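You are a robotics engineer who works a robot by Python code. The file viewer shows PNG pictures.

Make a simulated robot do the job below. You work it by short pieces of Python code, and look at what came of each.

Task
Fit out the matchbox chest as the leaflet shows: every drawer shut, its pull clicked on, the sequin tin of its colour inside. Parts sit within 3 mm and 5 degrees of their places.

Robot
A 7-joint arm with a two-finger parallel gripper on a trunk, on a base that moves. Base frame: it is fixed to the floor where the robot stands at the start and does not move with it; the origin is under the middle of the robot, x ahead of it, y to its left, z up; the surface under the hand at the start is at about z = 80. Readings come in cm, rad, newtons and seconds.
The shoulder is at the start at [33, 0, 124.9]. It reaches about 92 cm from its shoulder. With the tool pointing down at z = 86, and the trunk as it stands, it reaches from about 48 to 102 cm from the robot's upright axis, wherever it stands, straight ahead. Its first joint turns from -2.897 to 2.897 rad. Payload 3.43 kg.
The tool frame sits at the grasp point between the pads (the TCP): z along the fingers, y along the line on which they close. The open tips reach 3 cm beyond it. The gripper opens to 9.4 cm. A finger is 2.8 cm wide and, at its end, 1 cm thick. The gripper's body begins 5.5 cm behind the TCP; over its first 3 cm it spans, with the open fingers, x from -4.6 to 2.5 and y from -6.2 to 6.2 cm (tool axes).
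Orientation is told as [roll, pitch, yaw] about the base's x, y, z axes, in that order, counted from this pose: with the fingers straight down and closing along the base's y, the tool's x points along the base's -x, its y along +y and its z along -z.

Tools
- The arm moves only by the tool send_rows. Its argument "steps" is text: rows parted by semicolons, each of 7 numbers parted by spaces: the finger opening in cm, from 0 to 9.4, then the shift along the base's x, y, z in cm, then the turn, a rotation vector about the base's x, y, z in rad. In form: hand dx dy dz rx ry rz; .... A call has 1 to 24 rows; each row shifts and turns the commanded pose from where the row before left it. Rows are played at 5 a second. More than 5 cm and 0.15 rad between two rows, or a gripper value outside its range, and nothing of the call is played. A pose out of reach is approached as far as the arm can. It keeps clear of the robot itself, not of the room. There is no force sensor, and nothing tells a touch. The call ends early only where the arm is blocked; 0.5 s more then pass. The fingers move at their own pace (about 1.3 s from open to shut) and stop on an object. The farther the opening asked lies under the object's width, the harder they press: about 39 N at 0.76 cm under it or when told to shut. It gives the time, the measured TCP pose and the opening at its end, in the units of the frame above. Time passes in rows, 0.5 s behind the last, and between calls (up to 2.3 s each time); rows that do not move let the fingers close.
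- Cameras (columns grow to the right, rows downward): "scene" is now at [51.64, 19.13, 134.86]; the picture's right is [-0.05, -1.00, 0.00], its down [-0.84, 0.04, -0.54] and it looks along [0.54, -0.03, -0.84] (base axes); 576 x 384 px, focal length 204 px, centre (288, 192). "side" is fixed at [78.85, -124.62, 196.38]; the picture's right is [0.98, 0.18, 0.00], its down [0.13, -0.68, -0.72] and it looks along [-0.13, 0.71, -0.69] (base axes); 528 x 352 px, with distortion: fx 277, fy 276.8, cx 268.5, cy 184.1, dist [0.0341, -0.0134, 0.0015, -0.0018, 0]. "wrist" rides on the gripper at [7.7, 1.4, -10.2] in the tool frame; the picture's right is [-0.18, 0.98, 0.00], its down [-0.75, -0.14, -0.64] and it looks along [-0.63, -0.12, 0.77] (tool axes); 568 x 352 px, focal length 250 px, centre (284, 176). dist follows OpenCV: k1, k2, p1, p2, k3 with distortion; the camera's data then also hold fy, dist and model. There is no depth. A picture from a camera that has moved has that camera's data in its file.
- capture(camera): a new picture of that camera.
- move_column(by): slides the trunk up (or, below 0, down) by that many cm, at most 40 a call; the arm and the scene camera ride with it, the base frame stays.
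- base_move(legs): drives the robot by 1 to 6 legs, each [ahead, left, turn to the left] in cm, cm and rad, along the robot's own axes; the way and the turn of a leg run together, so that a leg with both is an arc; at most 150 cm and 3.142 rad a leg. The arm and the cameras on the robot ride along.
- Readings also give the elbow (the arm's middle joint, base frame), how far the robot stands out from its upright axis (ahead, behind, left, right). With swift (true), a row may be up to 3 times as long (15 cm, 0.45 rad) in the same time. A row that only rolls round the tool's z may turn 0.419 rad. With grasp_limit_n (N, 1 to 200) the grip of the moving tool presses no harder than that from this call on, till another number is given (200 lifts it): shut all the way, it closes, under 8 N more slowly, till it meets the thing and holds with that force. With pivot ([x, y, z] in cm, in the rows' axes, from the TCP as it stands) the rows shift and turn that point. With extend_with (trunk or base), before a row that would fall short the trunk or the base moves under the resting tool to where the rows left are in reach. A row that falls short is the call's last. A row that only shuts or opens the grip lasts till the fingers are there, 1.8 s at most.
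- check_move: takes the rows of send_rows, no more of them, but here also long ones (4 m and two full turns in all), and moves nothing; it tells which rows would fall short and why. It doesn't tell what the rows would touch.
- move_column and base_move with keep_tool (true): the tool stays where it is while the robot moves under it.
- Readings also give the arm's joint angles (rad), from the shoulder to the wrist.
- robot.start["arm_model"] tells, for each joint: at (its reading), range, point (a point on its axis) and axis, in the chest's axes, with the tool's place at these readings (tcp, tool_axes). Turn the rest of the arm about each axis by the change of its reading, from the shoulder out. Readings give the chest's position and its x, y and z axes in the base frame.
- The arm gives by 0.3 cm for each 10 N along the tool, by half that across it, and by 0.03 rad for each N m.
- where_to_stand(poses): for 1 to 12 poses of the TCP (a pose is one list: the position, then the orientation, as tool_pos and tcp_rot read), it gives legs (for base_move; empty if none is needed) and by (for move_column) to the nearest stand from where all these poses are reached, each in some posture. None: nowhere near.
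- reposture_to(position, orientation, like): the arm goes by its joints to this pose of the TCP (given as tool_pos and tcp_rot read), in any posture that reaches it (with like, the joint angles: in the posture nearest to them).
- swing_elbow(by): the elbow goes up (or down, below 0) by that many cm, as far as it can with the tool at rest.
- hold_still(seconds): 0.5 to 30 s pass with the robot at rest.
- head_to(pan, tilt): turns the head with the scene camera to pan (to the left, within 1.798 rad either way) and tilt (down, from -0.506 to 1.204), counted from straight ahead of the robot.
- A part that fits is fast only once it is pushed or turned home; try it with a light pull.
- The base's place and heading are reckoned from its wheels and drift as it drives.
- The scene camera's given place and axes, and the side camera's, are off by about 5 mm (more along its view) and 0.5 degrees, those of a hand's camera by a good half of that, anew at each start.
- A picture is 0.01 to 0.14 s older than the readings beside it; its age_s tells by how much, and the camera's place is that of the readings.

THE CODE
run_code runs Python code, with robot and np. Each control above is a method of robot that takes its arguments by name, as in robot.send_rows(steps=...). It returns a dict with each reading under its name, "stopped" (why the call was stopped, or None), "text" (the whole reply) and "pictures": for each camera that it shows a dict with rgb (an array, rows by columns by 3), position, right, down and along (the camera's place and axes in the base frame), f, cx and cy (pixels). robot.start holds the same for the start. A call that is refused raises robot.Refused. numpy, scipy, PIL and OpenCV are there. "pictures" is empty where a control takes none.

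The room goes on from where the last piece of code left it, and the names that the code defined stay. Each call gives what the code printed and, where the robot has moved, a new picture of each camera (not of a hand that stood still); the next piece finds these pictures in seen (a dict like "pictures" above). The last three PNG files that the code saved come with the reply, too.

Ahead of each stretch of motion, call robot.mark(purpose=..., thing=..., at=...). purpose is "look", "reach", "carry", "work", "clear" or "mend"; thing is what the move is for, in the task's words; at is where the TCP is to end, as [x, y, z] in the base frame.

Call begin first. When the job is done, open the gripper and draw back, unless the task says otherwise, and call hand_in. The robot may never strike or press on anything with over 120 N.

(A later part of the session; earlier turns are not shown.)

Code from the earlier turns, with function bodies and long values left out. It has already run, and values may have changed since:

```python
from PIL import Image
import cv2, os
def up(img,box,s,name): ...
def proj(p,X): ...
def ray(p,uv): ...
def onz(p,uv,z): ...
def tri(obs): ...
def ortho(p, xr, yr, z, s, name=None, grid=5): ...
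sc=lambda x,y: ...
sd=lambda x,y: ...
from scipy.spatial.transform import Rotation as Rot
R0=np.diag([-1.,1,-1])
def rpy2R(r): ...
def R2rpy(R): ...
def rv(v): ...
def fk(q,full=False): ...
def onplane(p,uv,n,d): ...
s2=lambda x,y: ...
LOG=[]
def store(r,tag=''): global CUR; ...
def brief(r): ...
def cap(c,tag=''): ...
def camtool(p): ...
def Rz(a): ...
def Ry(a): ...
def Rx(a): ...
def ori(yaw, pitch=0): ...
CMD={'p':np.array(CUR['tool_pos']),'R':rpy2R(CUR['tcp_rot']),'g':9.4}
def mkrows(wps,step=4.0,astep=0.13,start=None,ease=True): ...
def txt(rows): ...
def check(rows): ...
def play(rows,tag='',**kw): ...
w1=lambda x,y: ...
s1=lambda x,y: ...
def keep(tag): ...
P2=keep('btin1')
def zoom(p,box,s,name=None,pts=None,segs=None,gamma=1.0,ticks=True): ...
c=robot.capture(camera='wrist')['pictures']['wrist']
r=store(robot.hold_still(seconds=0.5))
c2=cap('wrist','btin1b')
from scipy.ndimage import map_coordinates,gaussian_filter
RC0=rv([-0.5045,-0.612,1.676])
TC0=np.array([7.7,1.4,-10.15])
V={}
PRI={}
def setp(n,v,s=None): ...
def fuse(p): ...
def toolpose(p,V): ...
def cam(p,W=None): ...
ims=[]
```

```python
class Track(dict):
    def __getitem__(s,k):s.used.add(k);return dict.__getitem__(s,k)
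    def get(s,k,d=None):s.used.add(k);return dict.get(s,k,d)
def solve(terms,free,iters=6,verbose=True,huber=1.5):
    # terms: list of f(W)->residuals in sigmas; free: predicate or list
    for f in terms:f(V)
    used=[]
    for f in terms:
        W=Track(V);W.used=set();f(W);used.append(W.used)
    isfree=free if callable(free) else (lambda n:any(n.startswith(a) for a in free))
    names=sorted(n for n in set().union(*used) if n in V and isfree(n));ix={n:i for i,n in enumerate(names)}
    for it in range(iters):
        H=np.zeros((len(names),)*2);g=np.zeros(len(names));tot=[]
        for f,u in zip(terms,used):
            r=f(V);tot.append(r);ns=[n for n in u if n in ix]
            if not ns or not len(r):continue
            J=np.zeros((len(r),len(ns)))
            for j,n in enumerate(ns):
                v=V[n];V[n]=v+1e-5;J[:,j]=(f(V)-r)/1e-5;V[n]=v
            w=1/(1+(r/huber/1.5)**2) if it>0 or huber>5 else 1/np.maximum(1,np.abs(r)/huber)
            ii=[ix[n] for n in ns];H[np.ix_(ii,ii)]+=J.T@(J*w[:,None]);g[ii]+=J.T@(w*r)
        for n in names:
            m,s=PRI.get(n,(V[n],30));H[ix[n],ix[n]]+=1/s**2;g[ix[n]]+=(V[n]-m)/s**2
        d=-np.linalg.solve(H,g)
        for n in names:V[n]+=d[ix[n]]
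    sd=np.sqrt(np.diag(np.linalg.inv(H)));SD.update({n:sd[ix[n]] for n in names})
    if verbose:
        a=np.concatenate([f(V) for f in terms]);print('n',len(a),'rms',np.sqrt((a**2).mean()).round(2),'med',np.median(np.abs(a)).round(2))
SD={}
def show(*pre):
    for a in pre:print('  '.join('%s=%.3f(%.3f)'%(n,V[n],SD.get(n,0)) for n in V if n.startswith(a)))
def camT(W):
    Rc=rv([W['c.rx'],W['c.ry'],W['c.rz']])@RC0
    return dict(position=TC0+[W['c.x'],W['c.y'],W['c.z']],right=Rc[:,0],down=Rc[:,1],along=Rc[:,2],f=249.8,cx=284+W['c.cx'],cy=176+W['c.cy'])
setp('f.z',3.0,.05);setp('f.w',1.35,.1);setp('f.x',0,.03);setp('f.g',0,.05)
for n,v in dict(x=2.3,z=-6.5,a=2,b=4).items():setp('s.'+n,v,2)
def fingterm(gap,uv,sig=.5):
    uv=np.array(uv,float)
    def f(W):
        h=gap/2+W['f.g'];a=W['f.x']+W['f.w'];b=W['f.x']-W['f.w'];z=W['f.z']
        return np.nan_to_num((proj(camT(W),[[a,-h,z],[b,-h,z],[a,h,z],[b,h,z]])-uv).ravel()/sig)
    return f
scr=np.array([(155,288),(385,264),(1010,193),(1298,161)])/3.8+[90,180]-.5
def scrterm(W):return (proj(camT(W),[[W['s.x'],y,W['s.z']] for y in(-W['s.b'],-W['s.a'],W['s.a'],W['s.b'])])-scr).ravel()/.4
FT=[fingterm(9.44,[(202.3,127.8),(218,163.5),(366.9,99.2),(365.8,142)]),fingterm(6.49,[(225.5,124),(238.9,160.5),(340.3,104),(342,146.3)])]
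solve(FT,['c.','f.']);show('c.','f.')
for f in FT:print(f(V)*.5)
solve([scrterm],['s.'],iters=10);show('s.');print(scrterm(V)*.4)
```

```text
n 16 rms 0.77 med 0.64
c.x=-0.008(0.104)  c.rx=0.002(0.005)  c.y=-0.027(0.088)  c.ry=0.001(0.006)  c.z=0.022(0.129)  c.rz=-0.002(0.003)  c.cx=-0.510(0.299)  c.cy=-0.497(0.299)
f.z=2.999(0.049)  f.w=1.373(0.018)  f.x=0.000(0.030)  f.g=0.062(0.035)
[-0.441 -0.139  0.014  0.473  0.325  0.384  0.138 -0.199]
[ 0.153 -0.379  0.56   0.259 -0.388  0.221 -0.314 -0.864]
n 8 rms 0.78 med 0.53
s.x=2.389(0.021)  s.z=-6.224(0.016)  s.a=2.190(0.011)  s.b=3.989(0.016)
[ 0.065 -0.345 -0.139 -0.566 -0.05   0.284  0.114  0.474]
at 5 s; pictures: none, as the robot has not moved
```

```python
def raybox(o,X,lo,hi,eps=2e-3):
    # does segment o->X hit the box before X
    d=X-o;d=np.where(np.abs(d)<1e-9,1e-9,d)
    t1=(np.array(lo)-o)/d;t2=(np.array(hi)-o)/d
    a=np.minimum(t1,t2).max(-1);b=np.maximum(t1,t2).min(-1)
    return (b>a+1e-4)&(a<1-eps)&(b>0)
def gripboxes(gap,m=.1):
    h=gap/2;B=[([-4.7,-5.3,-12],[2.42,5.3,-5.35])]
    for s in(1,-1):
        for (x,y0,y1,z0,z1) in[(1.4,0,1.05,0,3),(1.5,-.0,1.7,-6,.6),(1.65,-.2,.3,-6,.3)]:
            ys=sorted([s*(h+y0-m),s*(h+y1+m)]);B.append(([-x-m,ys[0],z0],[x+m,ys[1],z1+m]))
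    return B
def visible(p,X,occ=()):
    c=cam(p);o=c['position'];ok=((X-o)@c['along'])>1
    uv=proj(c,X);Hh,Ww=p['rgb'].shape[:2];ok&=(uv[:,0]>4)&(uv[:,0]<Ww-5)&(uv[:,1]>4)&(uv[:,1]<Hh-5)
    if p['cam']=='wrist':
        t,R=toolpose(p,V)
        for lo,hi in gripboxes(p['gap']):ok&=~raybox((o-t)@R,(X-t)@R,lo,hi)
        ok&=uv[:,1]<231-(uv[:,0]-120)*.119
    for (t,R,boxes) in occ:
        for lo,hi in boxes:ok&=~raybox((o-t)@R,(X-t)@R,np.array(lo)+.004,np.array(hi)-.004)
    return ok
def findedges(p,uv,nrm,rng=2.5,thr=6):
    if 'fl' not in p:p['fl']=gaussian_filter(p['rgb'].astype(np.float32),(.4,.4,0))
    ts=np.arange(-rng-1,rng+1.01,.25);tan=np.stack([-nrm[:,1],nrm[:,0]],1);prof=0
    for k in(-1,0,1):
        Q=uv[:,None]+ts[None,:,None]*nrm[:,None]+k*.7*tan[:,None]
        prof=prof+np.stack([map_coordinates(p['fl'][...,c],[Q[...,1],Q[...,0]],order=1,mode='nearest') for c in range(3)],-1)/3
    G=np.linalg.norm(prof[:,4:]-prof[:,:-4],axis=-1);tt=ts[2:-2]
    G=gaussian_filter(G,(0,1),mode='nearest')
    pk=np.zeros_like(G,bool);pk[:,1:-1]=(G[:,1:-1]>G[:,:-2])&(G[:,1:-1]>=G[:,2:])
    sc_=np.where(pk,G*np.exp(-(tt/rng)**2*.9),0);j=np.clip(sc_.argmax(1),1,len(tt)-2);i=np.arange(len(uv))
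    a,b,c=G[i,j-1],G[i,j],G[i,j+1];off=.5*(a-c)/np.minimum(a-2*b+c,-1e-6)
    t=tt[j]+np.clip(off,-1,1)*.25
    return uv+t[:,None]*nrm,(sc_.max(1)>0)&(b>thr)
DBG={}
def edgeterm(p,fX,mask=None,occ=(),rng=2.5,sig=.6,thr=6,key=None):
    # fX(W)->points (N,3), tangents (N,3)
    cam(p);X,T=fX(V);c=cam(p);ok=visible(p,X,occ)
    if mask is not None:ok&=mask(X,c)
    idx=np.nonzero(ok)[0];uv=proj(c,X[idx]);t2=proj(c,X[idx]+.01*T[idx])-uv;t2/=np.linalg.norm(t2,axis=1)[:,None]+1e-12
    nrm=np.stack([-t2[:,1],t2[:,0]],1)
    if len(idx):q,good=findedges(p,uv,nrm,rng,thr)
    else:q,good=uv,np.zeros(0,bool)
    DBG[(p['id'],key)]=(fX,idx,q[good])
    idx,q,nrm=idx[good],q[good],nrm[good]
    return lambda W:((proj(cam(p,W),fX(W)[0][idx])-q)*nrm).sum(1)/sig
def overlay(p,box,s,name=None,gamma=.8,found=False):
    im=zoom(p,box,s,gamma=gamma)
    for (i,k),(fX,idx,q) in DBG.items():
        if i!=p['id']:continue
        for pts,col in([(proj(cam(p),fX(V)[0][idx]),(255,0,255))]+([(q,(0,255,0))] if found else [])):
            for a in pts:
                cv2.circle(im,(int(((a[0]+.5-box[0])*s-.5)*16),int(((a[1]+.5-box[1])*s-.5)*16)),18,col,-1,cv2.LINE_AA,4)
    if name:Image.fromarray(im).save(name)
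    return im
def circ(fc,n=48):
    a=np.arange(n)*2*np.pi/n;e=np.stack([np.cos(a),np.sin(a),0*a],1);t=np.stack([-np.sin(a),np.cos(a),0*a],1)
    def f(W):
        o=fc(W);c,r=o[:2];R=o[2] if len(o)>2 else np.eye(3)
        return np.array(c)+r*e@R.T,t@R.T
    return f
def side(sign,m=0.):   # near (+1) or far (-1) half of a circle
    def f(X,c):
        e=X-X.mean(0);d=c['position']-X
        return sign*(e*d).sum(1)/np.linalg.norm(e,axis=1)/np.linalg.norm(d,axis=1)>m
    return f
setp('z0',80.3,1.5);setp('tin.R',1.8,.3);setp('tin.H',2.0,1);setp('tin.hl',.45,.3);setp('tin.Rb',1.7,.3)
def tinterms(p,n,rng=2.5,bottom=True,z='z0'):
    T=[edgeterm(p,circ(lambda W:([W[n+'.x'],W[n+'.y'],W[z]+W['tin.H']],W['tin.R'])),side(-1,0),rng=rng,key=n+'t'),
       edgeterm(p,circ(lambda W:([W[n+'.x'],W[n+'.y'],W[z]+W['tin.H']-W['tin.hl']],W['tin.R'])),side(1,0),rng=rng,key=n+'l')]
    if bottom:T.append(edgeterm(p,circ(lambda W:([W[n+'.x'],W[n+'.y'],W[z]],W['tin.Rb'])),side(1,.15),rng=min(rng,2),key=n+'b',sig=1.2))
    return T
for n,(i,uv) in dict(tb=(9,(277.7,77.5)),tg=(9,(304,139)),tp=(4,(150.7,81)),tr=(1,(355,130))).items():
    X=onz(cam(LOG[i]),uv,82.3);setp(n+'.x',X[0]);setp(n+'.y',X[1])
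obs=[(9,'tb'),(1,'tb'),(9,'tg'),(1,'tg'),(4,'tg'),(4,'tp'),(9,'tp'),(1,'tr'),(4,'tr')]
for rng in(4,3,2,1.5):
    T=sum([tinterms(LOG[i],n,rng,bottom=(i==9)) for i,n in obs],[])
    solve(T+FT,['c.','f.','v','z0','tin.','tb.','tg.','tp.','tr.'],iters=4)
show('c.','z0','tin.','tb.','tg.','tp.','tr.','v1.','v4.','v9.')
overlay(LOG[9],(220,40,340,200),7,'a.png');overlay(LOG[1],(195,100,255,170),10,'b.png')
```

```text
n 433 rms 2.08 med 0.71
n 431 rms 1.4 med 0.53
n 431 rms 0.93 med 0.42
n 427 rms 0.76 med 0.34
c.x=-0.086(0.082)  c.rx=0.006(0.003)  c.y=0.054(0.048)  c.ry=0.006(0.003)  c.z=-0.010(0.123)  c.rz=0.001(0.002)  c.cx=-0.436(0.293)  c.cy=-0.425(0.294)
z0=81.170(0.222)
tin.R=1.838(0.012)  tin.H=1.874(0.134)  tin.hl=-0.007(0.049)  tin.Rb=1.840(0.050)
tb.x=73.657(0.104)  tb.y=6.869(0.076)
tg.x=80.690(0.122)  tg.y=7.933(0.080)
tp.x=84.967(0.139)  tp.y=-0.905(0.108)
tr.x=80.093(0.134)  tr.y=33.502(0.097)
v1.x=-0.069(0.053)  v1.rx=0.000(0.001)  v1.y=-0.018(0.053)  v1.ry=0.001(0.001)  v1.z=0.020(0.054)  v1.rz=-0.001(0.001)
v4.x=0.004(0.053)  v4.rx=0.000(0.001)  v4.y=-0.022(0.051)  v4.ry=0.000(0.001)  v4.z=-0.035(0.052)  v4.rz=0.001(0.001)
v9.x=0.064(0.053)  v9.rx=-0.000(0.001)  v9.y=0.040(0.054)  v9.ry=-0.001(0.001)  v9.z=0.013(0.055)  v9.rz=-0.000(0.001)
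at 5 s; pictures: a.png, b.png
```

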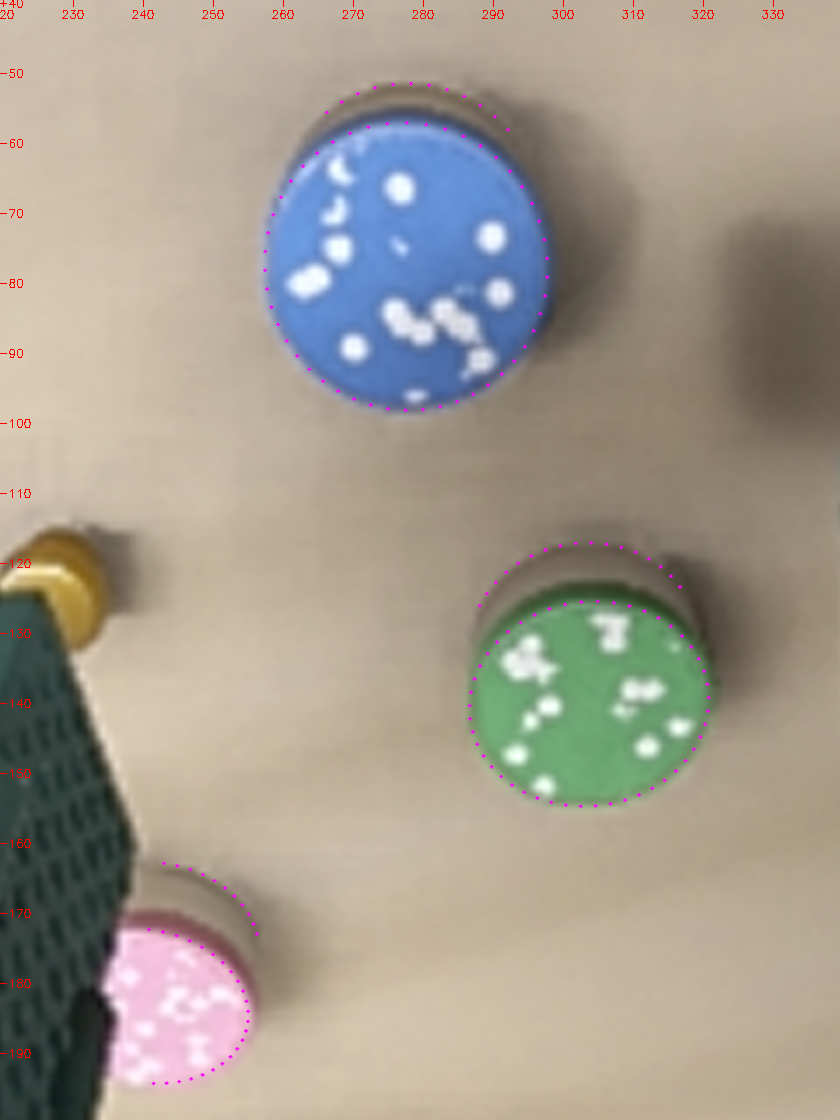

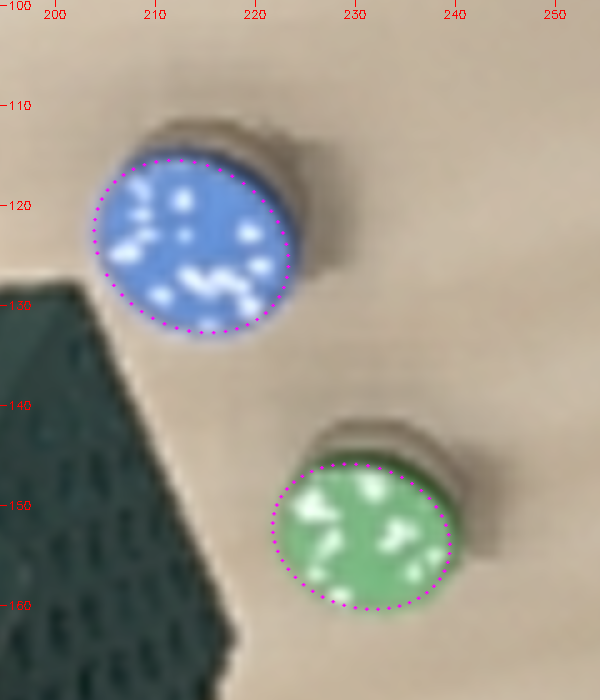

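```python
ct=camT(V)
for uv in[(201.5,150),(189,155),(212,126),(180,177),(368.5,124.2),(381.5,125),(358.5,103.5),(399,155)]:
    print(uv,onplane(ct,uv,[1,0,0],1.3)-[0,np.sign(uv[0]-284)*3.245,0])
a=zoom(LOG[4],(335,40,400,100),12,gamma=.7);b=zoom(LOG[9],(495,120,560,190),12,gamma=.7)
Image.fromarray(np.hstack([a,b[:720]])).save('a.png')
a=zoom(LOG[4],(40,90,110,145),12,gamma=.7);b=zoom(LOG[4],(260,135,320,190),12,gamma=.7)
Image.fromarray(np.hstack([a,b])).save('b.png')
```

```text
(201.5, 150) [ 1.3   -0.921  0.589]
(189, 155) [ 1.3   -1.518  0.293]
(212, 126) [ 1.3   -0.97   3.157]
(180, 177) [ 1.3   -1.387 -1.483]
(368.5, 124.2) [1.3  1.   0.51]
(381.5, 125) [1.3   1.524 0.256]
(358.5, 103.5) [1.3   1.042 2.837]
(399, 155) [ 1.3    1.502 -2.147]
at 5 s; pictures: a.png, b.png
```

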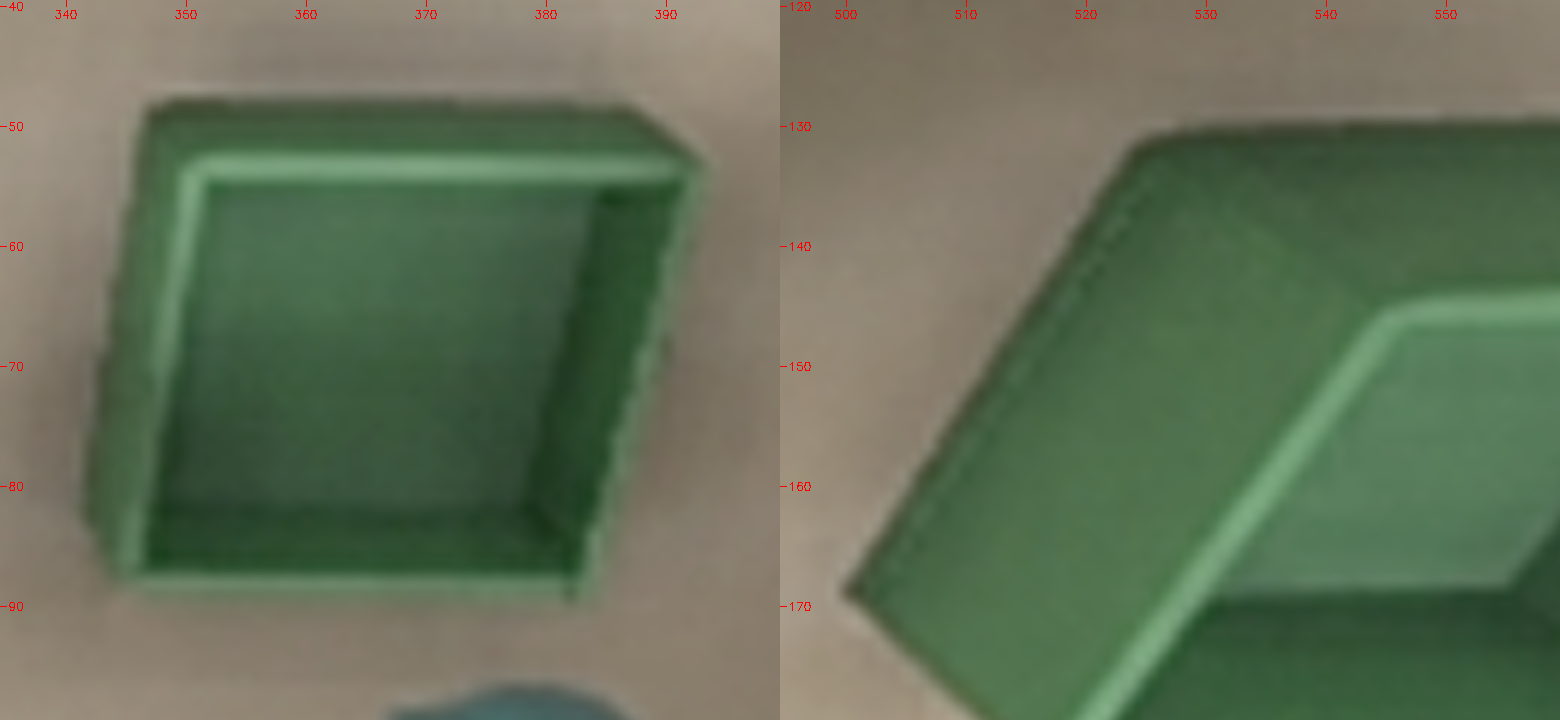

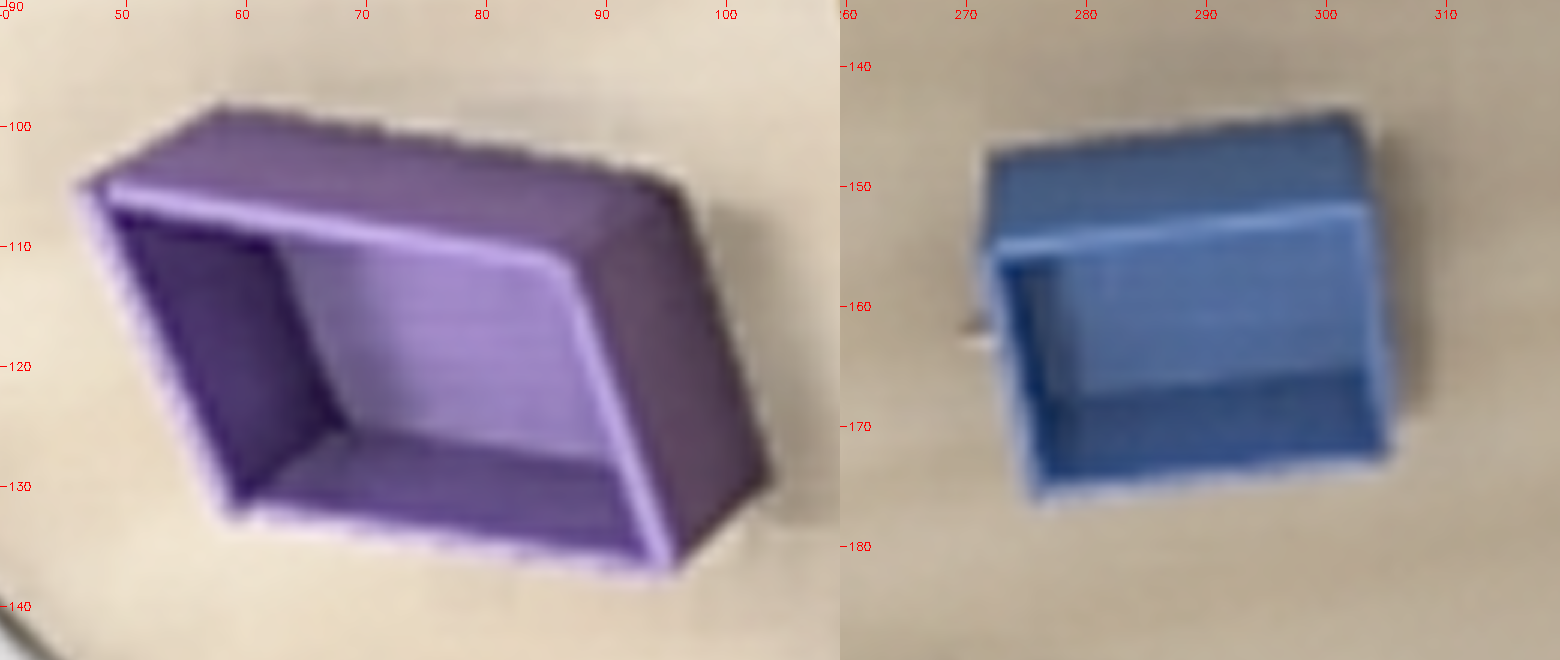

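```python
for n,v,s in[('L',6.6,.5),('W',5.4,.4),('H',3.1,.5),('t',.22,.08),('tf',.25,.08),('fl',.22,.08),('Wf',5.8,.4),('Hf',3.3,.4),('ls',.6,.3),('zs',1.7,.3),('rs',.18,.1)]:setp('dr.'+n,v,s)
def pose_of(n,W,p=None):
    # a thing on the desk (x,y,a), a free thing (z,b,c too), or one in the hand (name starts with h)
    R=Rz(W[n+'.a'])@Ry(W.get(n+'.b',0))@Rx(W.get(n+'.c',0));t=np.array([W[n+'.x'],W[n+'.y'],W[n+'.z'] if n+'.z' in W else W['z0']])
    if n[0]=='h':
        tt,RR=toolpose(p,W);return tt+RR@t,RR@R0@R
    return t,R
def segs2(fsegs,n,p,sp_=.35,m=.12):
    S0=np.array(fsegs(V),float);idx=[];fr=[]
    for i,(a,b) in enumerate(S0):
        l=np.linalg.norm(b-a);k=max(1,int((l-2*m)/sp_));mm=min(m/l,.4)
        idx+=[i]*k;fr+=list(mm+(1-2*mm)*(np.arange(k)+.5)/k)
    idx=np.array(idx);fr=np.array(fr)[:,None]
    def f(W):
        S_=np.array(fsegs(W),float);t,R=pose_of(n,W,p);d=S_[idx,1]-S_[idx,0]
        return t+(S_[idx,0]+fr*d)@R.T,(d/np.linalg.norm(d,axis=1)[:,None])@R.T
    return f
def drsegs(W):
    L,w,H,t,tf,fl,wf,Hf=[W['dr.'+k] for k in('L','W','H','t','tf','fl','Wf','Hf')];w/=2;wf/=2;c=.35;S_=[]
    for s in(1,-1):
        S_+=[((tf,s*w,H),(L-c,s*w,H)),((tf,s*(w-t),H),(L-t,s*(w-t),H)),((tf,s*w,0),(L-c,s*w,0)),((tf,s*(w-t),fl),(L-t,s*(w-t),fl)),((0,s*wf,0),(0,s*wf,Hf))]
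    S_+=[((L,-w+c,H),(L,w-c,H)),((L-t,-w+t,H),(L-t,w-t,H)),((L-t,-w+t,fl),(L-t,w-t,fl)),((tf,-w+t,fl),(tf,w-t,fl)),((0,-wf,Hf),(0,wf,Hf)),((tf,-wf,Hf),(tf,wf,Hf)),((0,-wf,0),(0,wf,0)),((L,-w+c,0),(L,w-c,0))]
    return S_
def drboxes(W):
    L,w,H,t,tf,fl,wf,Hf=[W['dr.'+k] for k in('L','W','H','t','tf','fl','Wf','Hf')];w/=2;wf/=2
    return [([0,-wf,0],[tf,wf,Hf]),([0,-w,0],[L,w,fl]),([0,w-t,0],[L,w,H]),([0,-w,0],[L,-w+t,H]),([L-t,-w,0],[L,w,H])]
def drterms(p,n,rng=2,occ=(),tin=False,sig=.6):
    cam(p);t,R=pose_of(n,V,p);B=drboxes(V)
    if tin:B=B+[([V['dr.L']/2-2,-2,0],[V['dr.L']/2+2,2,2.2])]
    return [edgeterm(p,segs2(drsegs,n,p),occ=[(t,R,B)]+list(occ),rng=rng,key=n,sig=sig,thr=5)]
def drinit(n,p,fl,fr,bl=None,br=None,z=None):
    # rim corners in a picture: front left/right (seen along the drawer), back ones
    z=z or V['z0']+V['dr.H'];c=cam(p);a,b=onz(c,fl,z),onz(c,fr,z);f=(a+b)/2
    if bl is not None:
        k=(onz(c,bl,z)+onz(c,br,z))/2;d=k-f;print(n,'W',np.linalg.norm(a-b),'L',np.linalg.norm(d));an=np.arctan2(d[1],d[0])
    else:e=a-b;an=np.arctan2(-e[0],e[1])
    setp(n+'.x',f[0]);setp(n+'.y',f[1]);setp(n+'.a',an)
drinit('Dg',LOG[4],(393.5,52.5),(382.5,89.5),(349.5,52.5),(344.5,88.5))
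drinit('Dv',LOG[4],(45.5,104.5),(59,133),(88,110.5),(96,137.5))
drinit('Db',LOG[4],(271,155),(275.5,176.5),(304.5,151),(306,173))
dobs=[(4,'Dg'),(9,'Dg'),(1,'Dg'),(4,'Dv'),(9,'Dv'),(1,'Dv'),(4,'Db')]
for k,rng in enumerate((4,3,2,1.5,1.2,1.2)):
    T=sum([drterms(LOG[i],n,rng) for i,n in dobs],[])
    if k<2:solve(T,['Dg','Dv','Db','dr.L','dr.H','dr.W'],iters=3)
    else:solve(T+sum([tinterms(LOG[i],n,1.5,bottom=(i==9)) for i,n in obs],[])+FT,['c.','f.','v','z0','tin.','tb.','tg.','tp.','tr.','D','dr.'],iters=3)
show('c.','z0','tin.','tb.','dr.','D')
a=overlay(LOG[4],(335,40,400,100),12,gamma=.7);b=overlay(LOG[9],(495,120,560,190),12,gamma=.7)
Image.fromarray(np.hstack([a,b[:720]])).save('a.png')
a=overlay(LOG[4],(40,90,110,145),12,gamma=.7);b=overlay(LOG[4],(260,135,320,190),12,gamma=.7)
Image.fromarray(np.hstack([a,b])).save('b.png')
```

```text
Dg W 5.750411776090711 L 6.581905183007704
Dv W 5.818298357886748 L 6.913701706435571
Db W 5.744309162696422 L 6.7457174902129555
n 831 rms 1.38 med 0.74
n 848 rms 1.35 med 0.75
n 1275 rms 0.81 med 0.41
n 1292 rms 0.78 med 0.37
n 1354 rms 0.73 med 0.33
n 1438 rms 0.63 med 0.28
c.x=-0.094(0.077)  c.rx=0.002(0.001)  c.y=0.003(0.034)  c.ry=0.007(0.002)  c.z=-0.038(0.122)  c.rz=0.000(0.002)  c.cx=-0.326(0.281)  c.cy=-0.489(0.292)
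z0=81.064(0.170)
tin.R=1.846(0.010)  tin.H=1.855(0.050)  tin.hl=-0.021(0.048)  tin.Rb=1.849(0.027)
tb.x=73.662(0.094)  tb.y=6.938(0.061)
dr.L=6.548(0.027)  dr.W=5.499(0.024)  dr.H=2.913(0.021)  dr.t=-0.019(0.010)  dr.tf=0.015(0.017)  dr.fl=0.166(0.022)  dr.Wf=5.683(0.046)  dr.Hf=2.965(0.033)  dr.ls=0.600(0.000)  dr.zs=1.700(0.000)  dr.rs=0.180(0.000)
Dg.x=90.294(0.131)  Dg.y=38.462(0.089)  Dg.a=-1.769(0.004)  Dv.x=87.675(0.137)  Dv.y=-21.339(0.145)  Dv.a=1.208(0.005)  Db.x=105.741(0.161)  Db.y=16.370(0.095)  Db.a=1.521(0.007)
at 5 s; pictures: a.png, b.png
```

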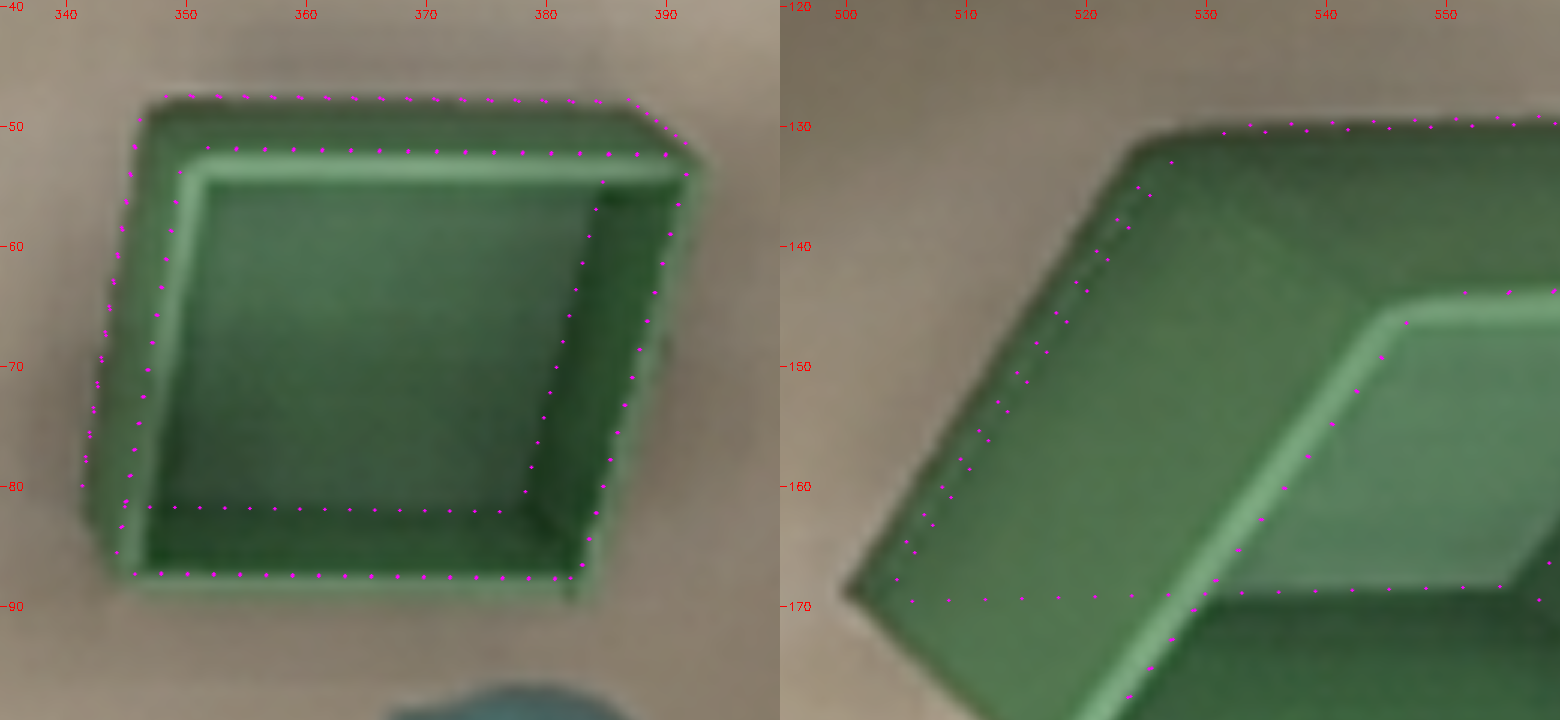

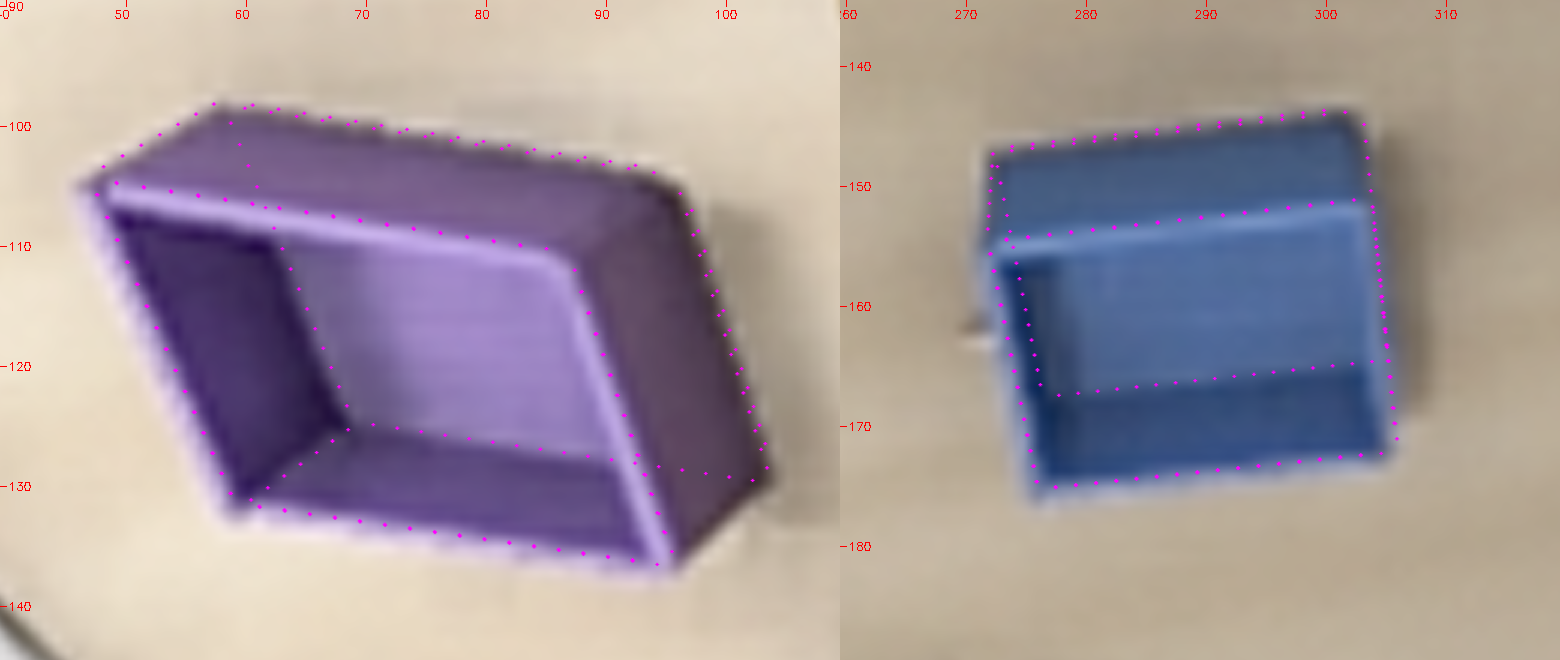

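```python
def findedges(p,uv,nrm,rng=2.5,thr=6,pol=None):
    if 'fl' not in p:p['fl']=gaussian_filter(p['rgb'].astype(np.float32),(.4,.4,0))
    ts=np.arange(-rng-1,rng+1.01,.25);tan=np.stack([-nrm[:,1],nrm[:,0]],1);prof=0
    for k in(-1,0,1):
        Q=uv[:,None]+ts[None,:,None]*nrm[:,None]+k*.7*tan[:,None]
        prof=prof+np.stack([map_coordinates(p['fl'][...,c],[Q[...,1],Q[...,0]],order=1,mode='nearest') for c in range(3)],-1)/3
    dP=prof[:,4:]-prof[:,:-4];G=np.linalg.norm(dP,axis=-1);tt=ts[2:-2]
    if pol is not None:G=np.where(pol[:,None]!=0,pol[:,None]*dP.sum(-1)/1.732,G)
    G=gaussian_filter(G,(0,1),mode='nearest')
    pk=np.zeros_like(G,bool);pk[:,1:-1]=(G[:,1:-1]>G[:,:-2])&(G[:,1:-1]>=G[:,2:])
    sc_=np.where(pk,G*np.exp(-(tt/rng)**2*.9),0);j=np.clip(sc_.argmax(1),1,len(tt)-2);i=np.arange(len(uv))
    a,b,c=G[i,j-1],G[i,j],G[i,j+1];off=.5*(a-c)/np.minimum(a-2*b+c,-1e-6)
    t=tt[j]+np.clip(off,-1,1)*.25
    return uv+t[:,None]*nrm,(sc_.max(1)>0)&(b>thr)
def edgeterm(p,fX,mask=None,occ=(),rng=2.5,sig=.6,thr=6,key=None):
    cam(p);o=fX(V);X,T=o[:2];c=cam(p);ok=visible(p,X,occ)
    if mask is not None:ok&=mask(X,c)
    if len(o)>3:   # needs this face turned to the camera
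        d=c['position']-X;d/=np.linalg.norm(d,axis=1)[:,None];ok&=(np.abs(o[3]).sum(1)==0)|((o[3]*d).sum(1)>.12)
    idx=np.nonzero(ok)[0];uv=proj(c,X[idx]);t2=proj(c,X[idx]+.01*T[idx])-uv;t2/=np.linalg.norm(t2,axis=1)[:,None]+1e-12
    nrm=np.stack([-t2[:,1],t2[:,0]],1);pol=None
    if len(o)>2:pol=np.sign(((proj(c,X[idx]+.01*o[2][idx])-uv)*nrm).sum(1))
    if len(idx):q,good=findedges(p,uv,nrm,rng,thr,pol)
    else:q,good=uv,np.zeros(0,bool)
    DBG[(p['id'],key)]=(fX,idx,q[good])
    idx,q,nrm=idx[good],q[good],nrm[good]
    return lambda W:((proj(cam(p,W),fX(W)[0][idx])-q)*nrm).sum(1)/sig
Z3=(0,0,0)
def segs2(fsegs,n,p,sp_=.35,m=.15):
    S0=np.array(fsegs(V),float);idx=[];fr=[]
    for i,s in enumerate(S0):
        l=np.linalg.norm(s[1]-s[0]);k=max(1,int((l-2*m)/sp_));mm=min(m/l,.4)
        idx+=[i]*k;fr+=list(mm+(1-2*mm)*(np.arange(k)+.5)/k)
    idx=np.array(idx);fr=np.array(fr)[:,None]
    def f(W):
        S_=np.array(fsegs(W),float)[idx];t,R=pose_of(n,W,p);d=S_[:,1]-S_[:,0]
        return t+(S_[:,0]+fr*d)@R.T,(d/np.linalg.norm(d,axis=1)[:,None])@R.T,S_[:,2]@R.T,S_[:,3]@R.T
    return f
def drsegs(W):
    L,w,H,t,tf,fl,wf,Hf=[W['dr.'+k] for k in('L','W','H','t','tf','fl','Wf','Hf')];w/=2;wf/=2;c=.5;S_=[]
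    for s in(1,-1):
        S_+=[((tf,s*w,H),(L-c,s*w,H),(0,-s,0),(0,s,0)),((tf,s*(w-t),H),(L-c,s*(w-t),H),(0,s,0),Z3),((tf,s*w,0),(L-c,s*w,0),Z3,(0,s,0)),((tf,s*(w-t),fl),(L-t,s*(w-t),fl),Z3,(0,-s,0)),((0,s*wf,0),(0,s*wf,Hf),Z3,(-1,0,0))]
    S_+=[((L,-w+c,H),(L,w-c,H),(-1,0,0),(1,0,0)),((L-t,-w+t,H),(L-t,w-t,H),(1,0,0),Z3),((L-t,-w+t,fl),(L-t,w-t,fl),Z3,(-1,0,0)),((tf,-w+t,fl),(tf,w-t,fl),Z3,(1,0,0)),((0,-wf,Hf),(0,wf,Hf),(1,0,0),(-1,0,0)),((tf,-w+t,Hf),(tf,w-t,Hf),(-1,0,0),Z3),((0,-wf,0),(0,wf,0),Z3,(-1,0,0))]
    return S_
V.update({'dr.t':.22,'dr.tf':.25,'dr.L':6.8,'dr.W':5.6})
for k,rng in enumerate((3,2,1.5,1.2,1.2)):
    T=sum([drterms(LOG[i],n,rng) for i,n in dobs],[])
    if k<1:solve(T,['Dg','Dv','Db','dr.L','dr.H','dr.W'],iters=3)
    else:solve(T+sum([tinterms(LOG[i],n,1.5,bottom=(i==9)) for i,n in obs],[])+FT,['c.','f.','v','z0','tin.','tb.','tg.','tp.','tr.','D','dr.'],iters=3)
show('c.','z0','tin.','tb.','dr.','D')
a=overlay(LOG[4],(335,40,400,100),12,gamma=.7);b=overlay(LOG[9],(495,120,560,190),12,gamma=.7)
Image.fromarray(np.hstack([a,b[:720]])).save('a.png')
a=overlay(LOG[4],(40,90,110,145),12,gamma=.7);b=overlay(LOG[4],(260,135,320,190),12,gamma=.7)
Image.fromarray(np.hstack([a,b])).save('b.png')
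```

```text
n 580 rms 0.85 med 0.58
n 1022 rms 0.51 med 0.25
n 1011 rms 0.5 med 0.25
n 1010 rms 0.5 med 0.24
n 1011 rms 0.5 med 0.25
c.x=-0.073(0.079)  c.rx=0.002(0.001)  c.y=-0.009(0.035)  c.ry=0.005(0.003)  c.z=-0.019(0.122)  c.rz=-0.000(0.002)  c.cx=-0.398(0.289)  c.cy=-0.369(0.293)
z0=80.938(0.173)
tin.R=1.859(0.011)  tin.H=1.893(0.055)  tin.hl=-0.037(0.048)  tin.Rb=1.854(0.028)
tb.x=73.713(0.097)  tb.y=6.910(0.062)
dr.L=6.746(0.086)  dr.W=5.838(0.031)  dr.H=2.905(0.026)  dr.t=0.358(0.013)  dr.tf=0.246(0.079)  dr.fl=0.307(0.033)  dr.Wf=5.800(0.400)  dr.Hf=3.055(0.050)  dr.ls=0.600(0.000)  dr.zs=1.700(0.000)  dr.rs=0.180(0.000)
Dg.x=90.617(0.137)  Dg.y=38.618(0.122)  Dg.a=-1.765(0.005)  Dv.x=87.938(0.144)  Dv.y=-21.718(0.169)  Dv.a=1.206(0.007)  Db.x=106.114(0.170)  Db.y=16.182(0.127)  Db.a=1.519(0.010)
at 5 s; pictures: a.png, b.png
```

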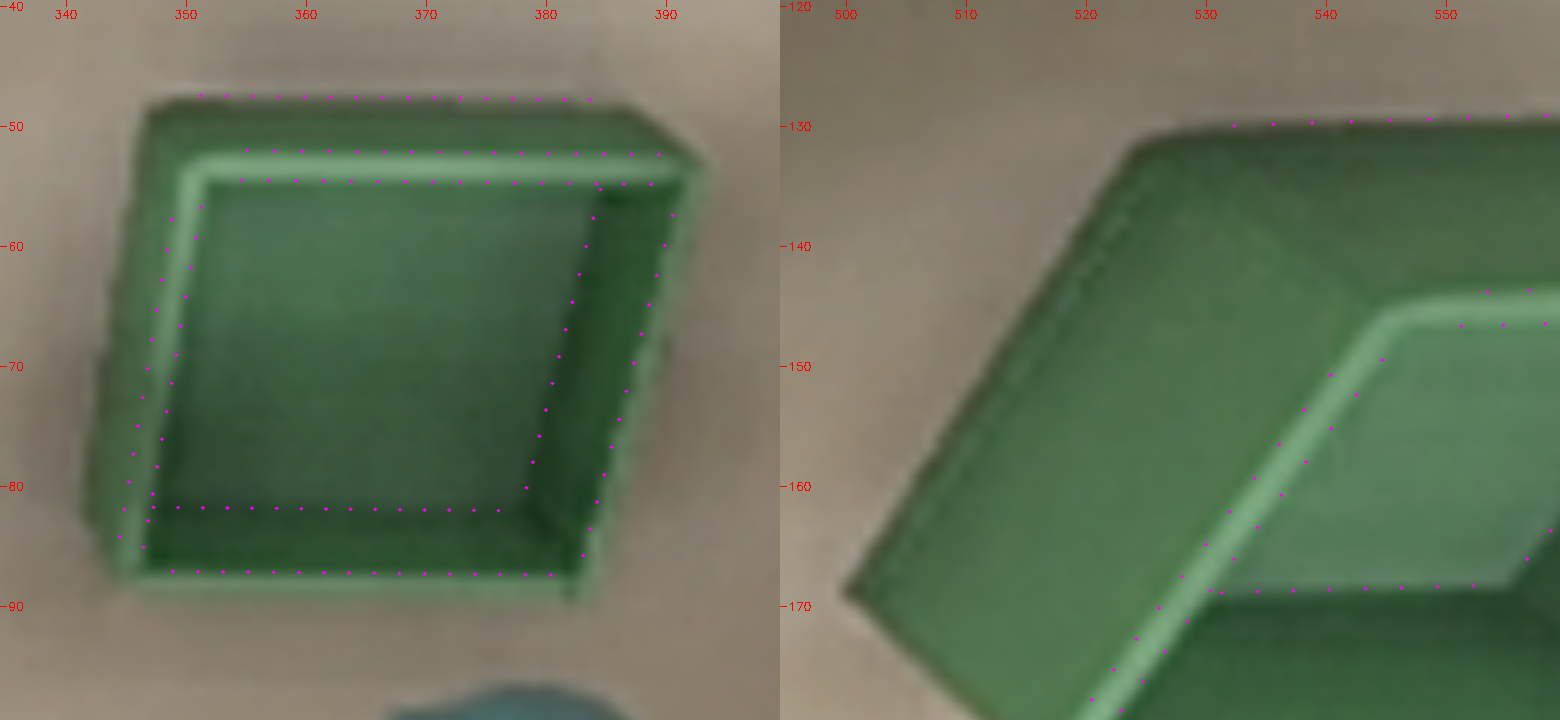

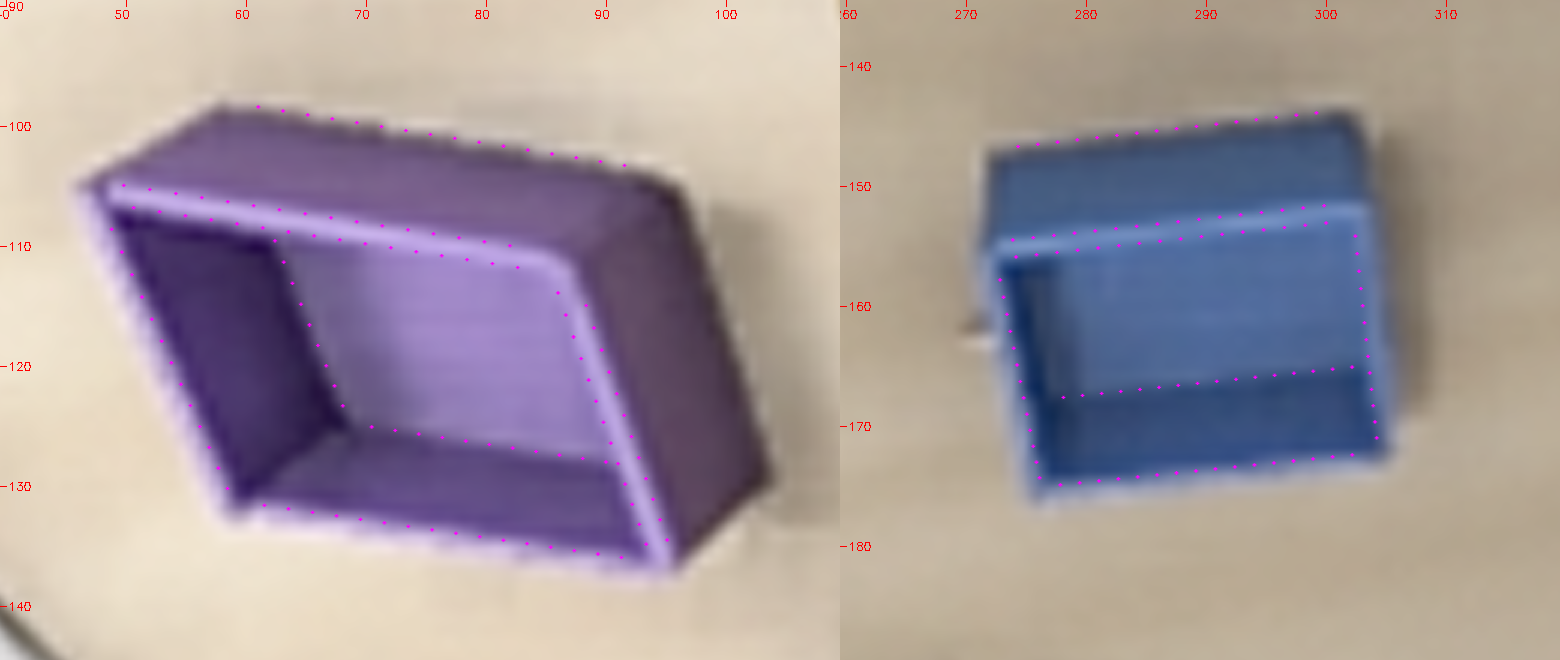

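```python
def go(wps,tag='',step=4.0,astep=.13,extra=0,chk=True,ease=True,**kw):
    rows=mkrows(wps,step,astep,ease=ease)
    if chk:
        c=check(rows)
        if c!='every row is in reach':print('CHECK:',c);raise RuntimeError('reach')
    for _ in range(extra):rows.append(dict(rows[-1],dp=np.zeros(3),dr=np.zeros(3)))
    return play(rows,tag,**kw)
def grip(g,n=None,tag=''):
    kw={} if n is None else dict(grasp_limit_n=n)
    return play([dict(g=g,dp=np.zeros(3),dr=np.zeros(3),p=CMD['p'],R=CMD['R'])],tag,**kw)
def wpic(tag='',gap=None):
    p=cap('wrist',tag);p['cmd']=(CMD['p'].copy(),CMD['R'].copy())
    if gap is not None:p['gap']=gap
    print('pic',p['id'],'camtool',camtool(p)[0],'fused-cmd',fuse(p)[0]-CMD['p'],Rot.from_matrix(fuse(p)[1]@CMD['R'].T).as_rotvec());return p
go([([V['tb.x'],V['tb.y'],89],None,5.0),([V['tb.x'],V['tb.y'],84.8],None,5.0)],'btin2',step=3)
p=wpic('btin2')
zoom(p,(200,70,380,220),7,'a.png',gamma=.7)
```

```text
t 7.4 pos [73.79, 6.6, 84.93] rot [-0.002, 0.002, -0.054] gap 4.99 stopped None 
 q [-1.618, 1.213, 2.105, 2.367, -0.946, -1.485, -0.822] elbow [55.62, 34.05, 110.31] base [20.74, -0.03, -0.003] chest [53.95, -0.04, 125.08]
 err [ 0.077 -0.31   0.13 ] [-0.002  0.002 -0.002] rows 5
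pic 10 camtool [  7.85    1.61  -10.068] fused-cmd [ 0.043 -0.207  0.105] [-0.001  0.003 -0.001]
at 7 s; pictures: scene, wrist, side, a.png
```

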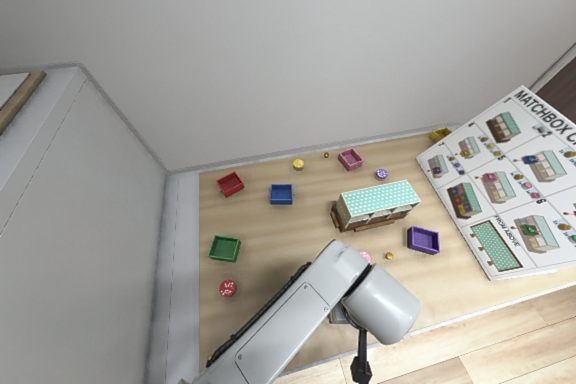

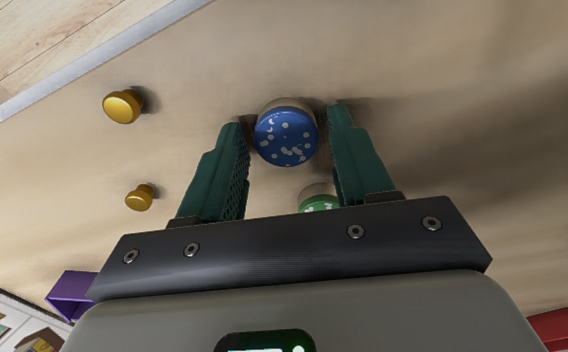

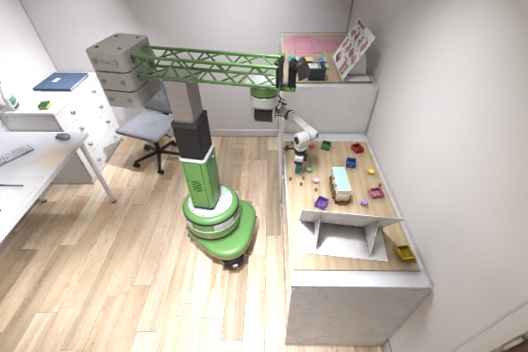

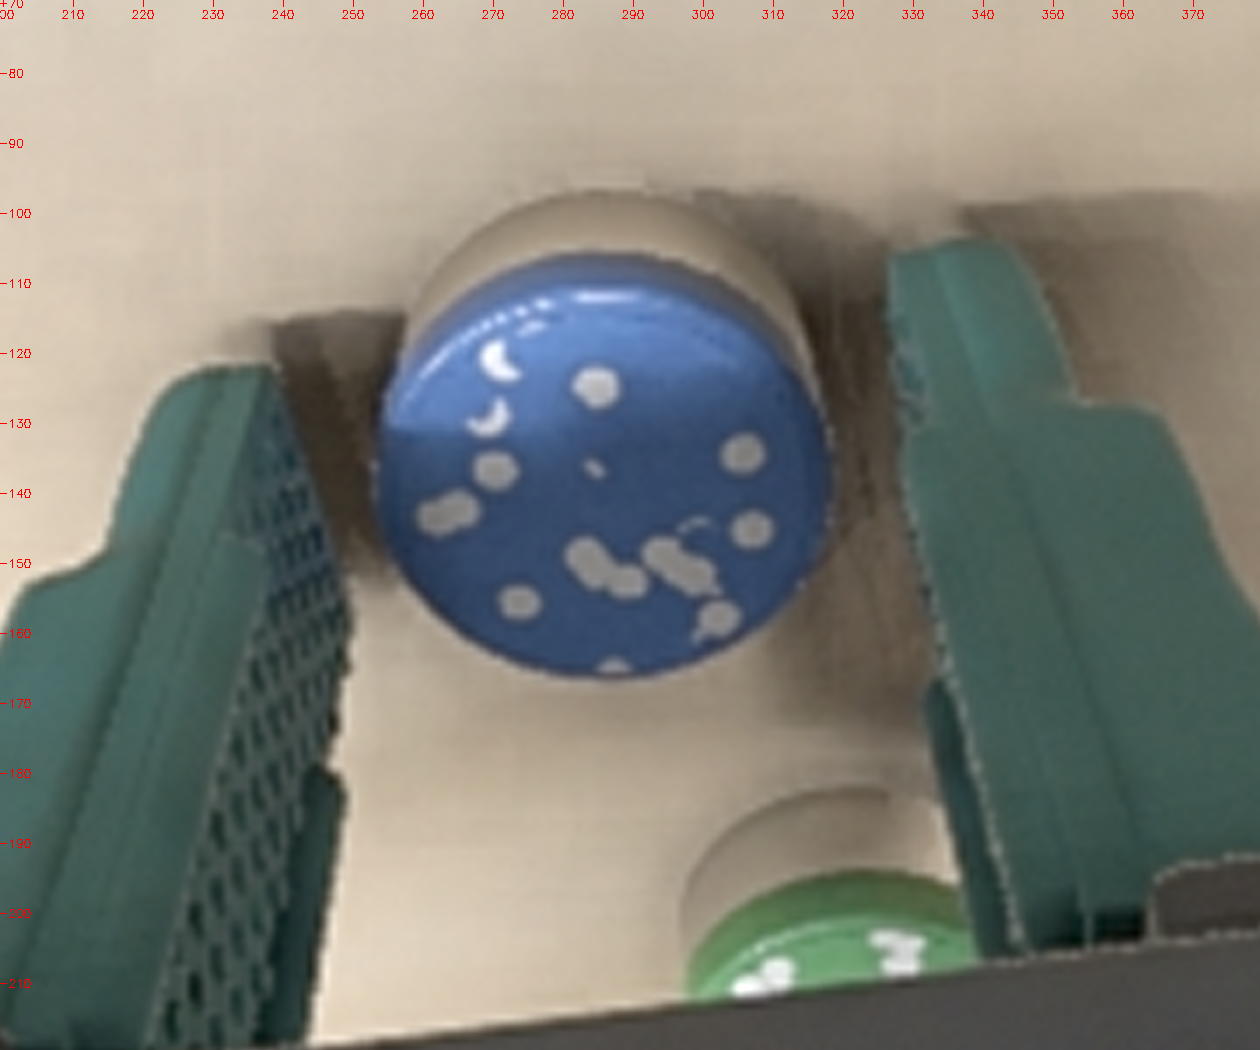

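```python
BIAS=np.zeros(3);RBIAS=np.array([-.0015,.002,-.0015])
def fuse(p):
    Rc=np.stack([p['right'],p['down'],p['along']],1);Rcam=Rot.from_matrix(Rc@RC0.T).as_matrix()
    f,fR=fk(p['q'])
    Rm=Rot.from_matrix([p['tR'],Rcam]).mean().as_matrix()
    pc=p['position']-Rm@TC0
    e=.4*p['tp']+.35*pc+.25*(f+p['chest'])
    if 'cmd' in p and np.linalg.norm(e-p['cmd'][0])<.35:e=.6*e+.4*(p['cmd'][0]+BIAS)
    return e,Rm
for i in(1,4,9,10):
    p=LOG[i];p.pop('fp',None);Rc=np.stack([p['right'],p['down'],p['along']],1)@RC0.T
    print(i,p['tp'],p['position']-p['tR']@TC0,fk(p['q'])[0]+p['chest'],p.get('cmd',[0])[0],Rot.from_matrix(Rc@p['tR'].T).as_rotvec(),Rot.from_matrix(fk(p['q'])[1]@p['tR'].T).as_rotvec())
FT.append(fingterm(4.99,[(238.4,121.8),(250,159),(326.8,106.3),(329.8,148)]))
V['tin.hl']=.5
def tinterms(p,n,rng=2.5,bottom=True,z='z0'):
    T=[edgeterm(p,circ(lambda W:([W[n+'.x'],W[n+'.y'],W[z]+W['tin.H']],W['tin.R'])),side(-1,0),rng=rng,key=n+'t')]
    if bottom:
        T.append(edgeterm(p,circ(lambda W:([W[n+'.x'],W[n+'.y'],W[z]+W['tin.H']-W['tin.hl']],W['tin.R'])),side(1,0),rng=rng,key=n+'l'))
        T.append(edgeterm(p,circ(lambda W:([W[n+'.x'],W[n+'.y'],W[z]],W['tin.Rb'])),side(1,.15),rng=min(rng,2),key=n+'b',sig=1.))
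    else:T.append(edgeterm(p,circ(lambda W:([W[n+'.x'],W[n+'.y'],W[z]+W['tin.H']],W['tin.R'])),side(1,0),rng=rng,key=n+'l',sig=1.5))
    return T
obs+=[(10,'tb'),(10,'tg')];dobs+=[(10,'Dv')]
for rng in(4,2.5,1.5,1.2):
    T=sum([drterms(LOG[i],n,min(rng,2)) for i,n in dobs],[])+sum([tinterms(LOG[i],n,rng if i==10 else 1.3,bottom=(i>=9)) for i,n in obs],[])
    solve(T+FT,['c.','f.','v','z0','tin.','tb.','tg.','tp.','tr.','D','dr.'],iters=3)
show('c.','f.','z0','tin.','tb.','dr.','Db','v9','v10')
overlay(LOG[10],(220,80,360,220),7,'a.png',gamma=.7)
Image.fromarray(np.vstack([zoom(LOG[10],(95,78,170,130),14),zoom(LOG[10],(105,172,180,220),14)])).save('b.png')
```

```text
1 [ 61.22  23.22 115.94] [ 61.321  23.318 115.88 ] [ 61.28   23.103 115.985] 0 [ 0.001 -0.002  0.   ] [-0.002 -0.001 -0.001]
4 [ 82.25  23.09 115.91] [ 82.368  23.103 115.79 ] [ 82.26   23.063 116.005] 0 [-0.001  0.001  0.001] [-0.002 -0.001  0.001]
9 [73.87  7.6  96.05] [73.572  7.567 96.027] [73.751  7.602 96.021] [73.8  7.6 96. ] [-0.    -0.    -0.001] [-0.002 -0.001  0.001]
10 [73.79  6.6  84.93] [73.652  6.817 84.847] [73.804  6.828 84.918] [73.713  6.91  84.8  ] [0.002 0.001 0.   ] [-0.002 -0.001  0.001]
n 1103 rms 0.89 med 0.28
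n 1101 rms 0.68 med 0.26
n 1102 rms 0.49 med 0.26
n 1099 rms 0.49 med 0.26
c.x=-0.106(0.069)  c.rx=0.003(0.001)  c.y=-0.007(0.032)  c.ry=0.010(0.002)  c.z=-0.080(0.109)  c.rz=-0.001(0.002)  c.cx=-0.372(0.284)  c.cy=-0.393(0.290)
f.z=3.003(0.049)  f.w=1.372(0.014)  f.x=0.002(0.030)  f.g=0.076(0.027)
z0=80.891(0.137)
tin.R=1.841(0.009)  tin.H=1.901(0.046)  tin.hl=0.677(0.033)  tin.Rb=1.873(0.022)
tb.x=73.653(0.079)  tb.y=6.870(0.046)
dr.L=6.756(0.085)  dr.W=5.828(0.030)  dr.H=2.920(0.025)  dr.t=0.359(0.013)  dr.tf=0.246(0.079)  dr.fl=0.305(0.033)  dr.Wf=5.800(0.400)  dr.Hf=3.060(0.050)  dr.ls=0.600(0.000)  dr.zs=1.700(0.000)  dr.rs=0.180(0.000)
Db.x=105.921(0.142)  Db.y=16.192(0.119)  Db.a=1.520(0.010)
v9.x=-0.033(0.038)  v9.rx=0.000(0.001)  v9.y=0.062(0.038)  v9.ry=0.000(0.001)  v9.z=0.069(0.041)  v9.rz=0.001(0.001)
v10.x=0.087(0.045)  v10.rx=0.000(0.001)  v10.y=0.015(0.041)  v10.ry=-0.000(0.001)  v10.z=-0.029(0.049)  v10.rz=-0.000(0.001)
at 7 s; pictures: a.png, b.png
```

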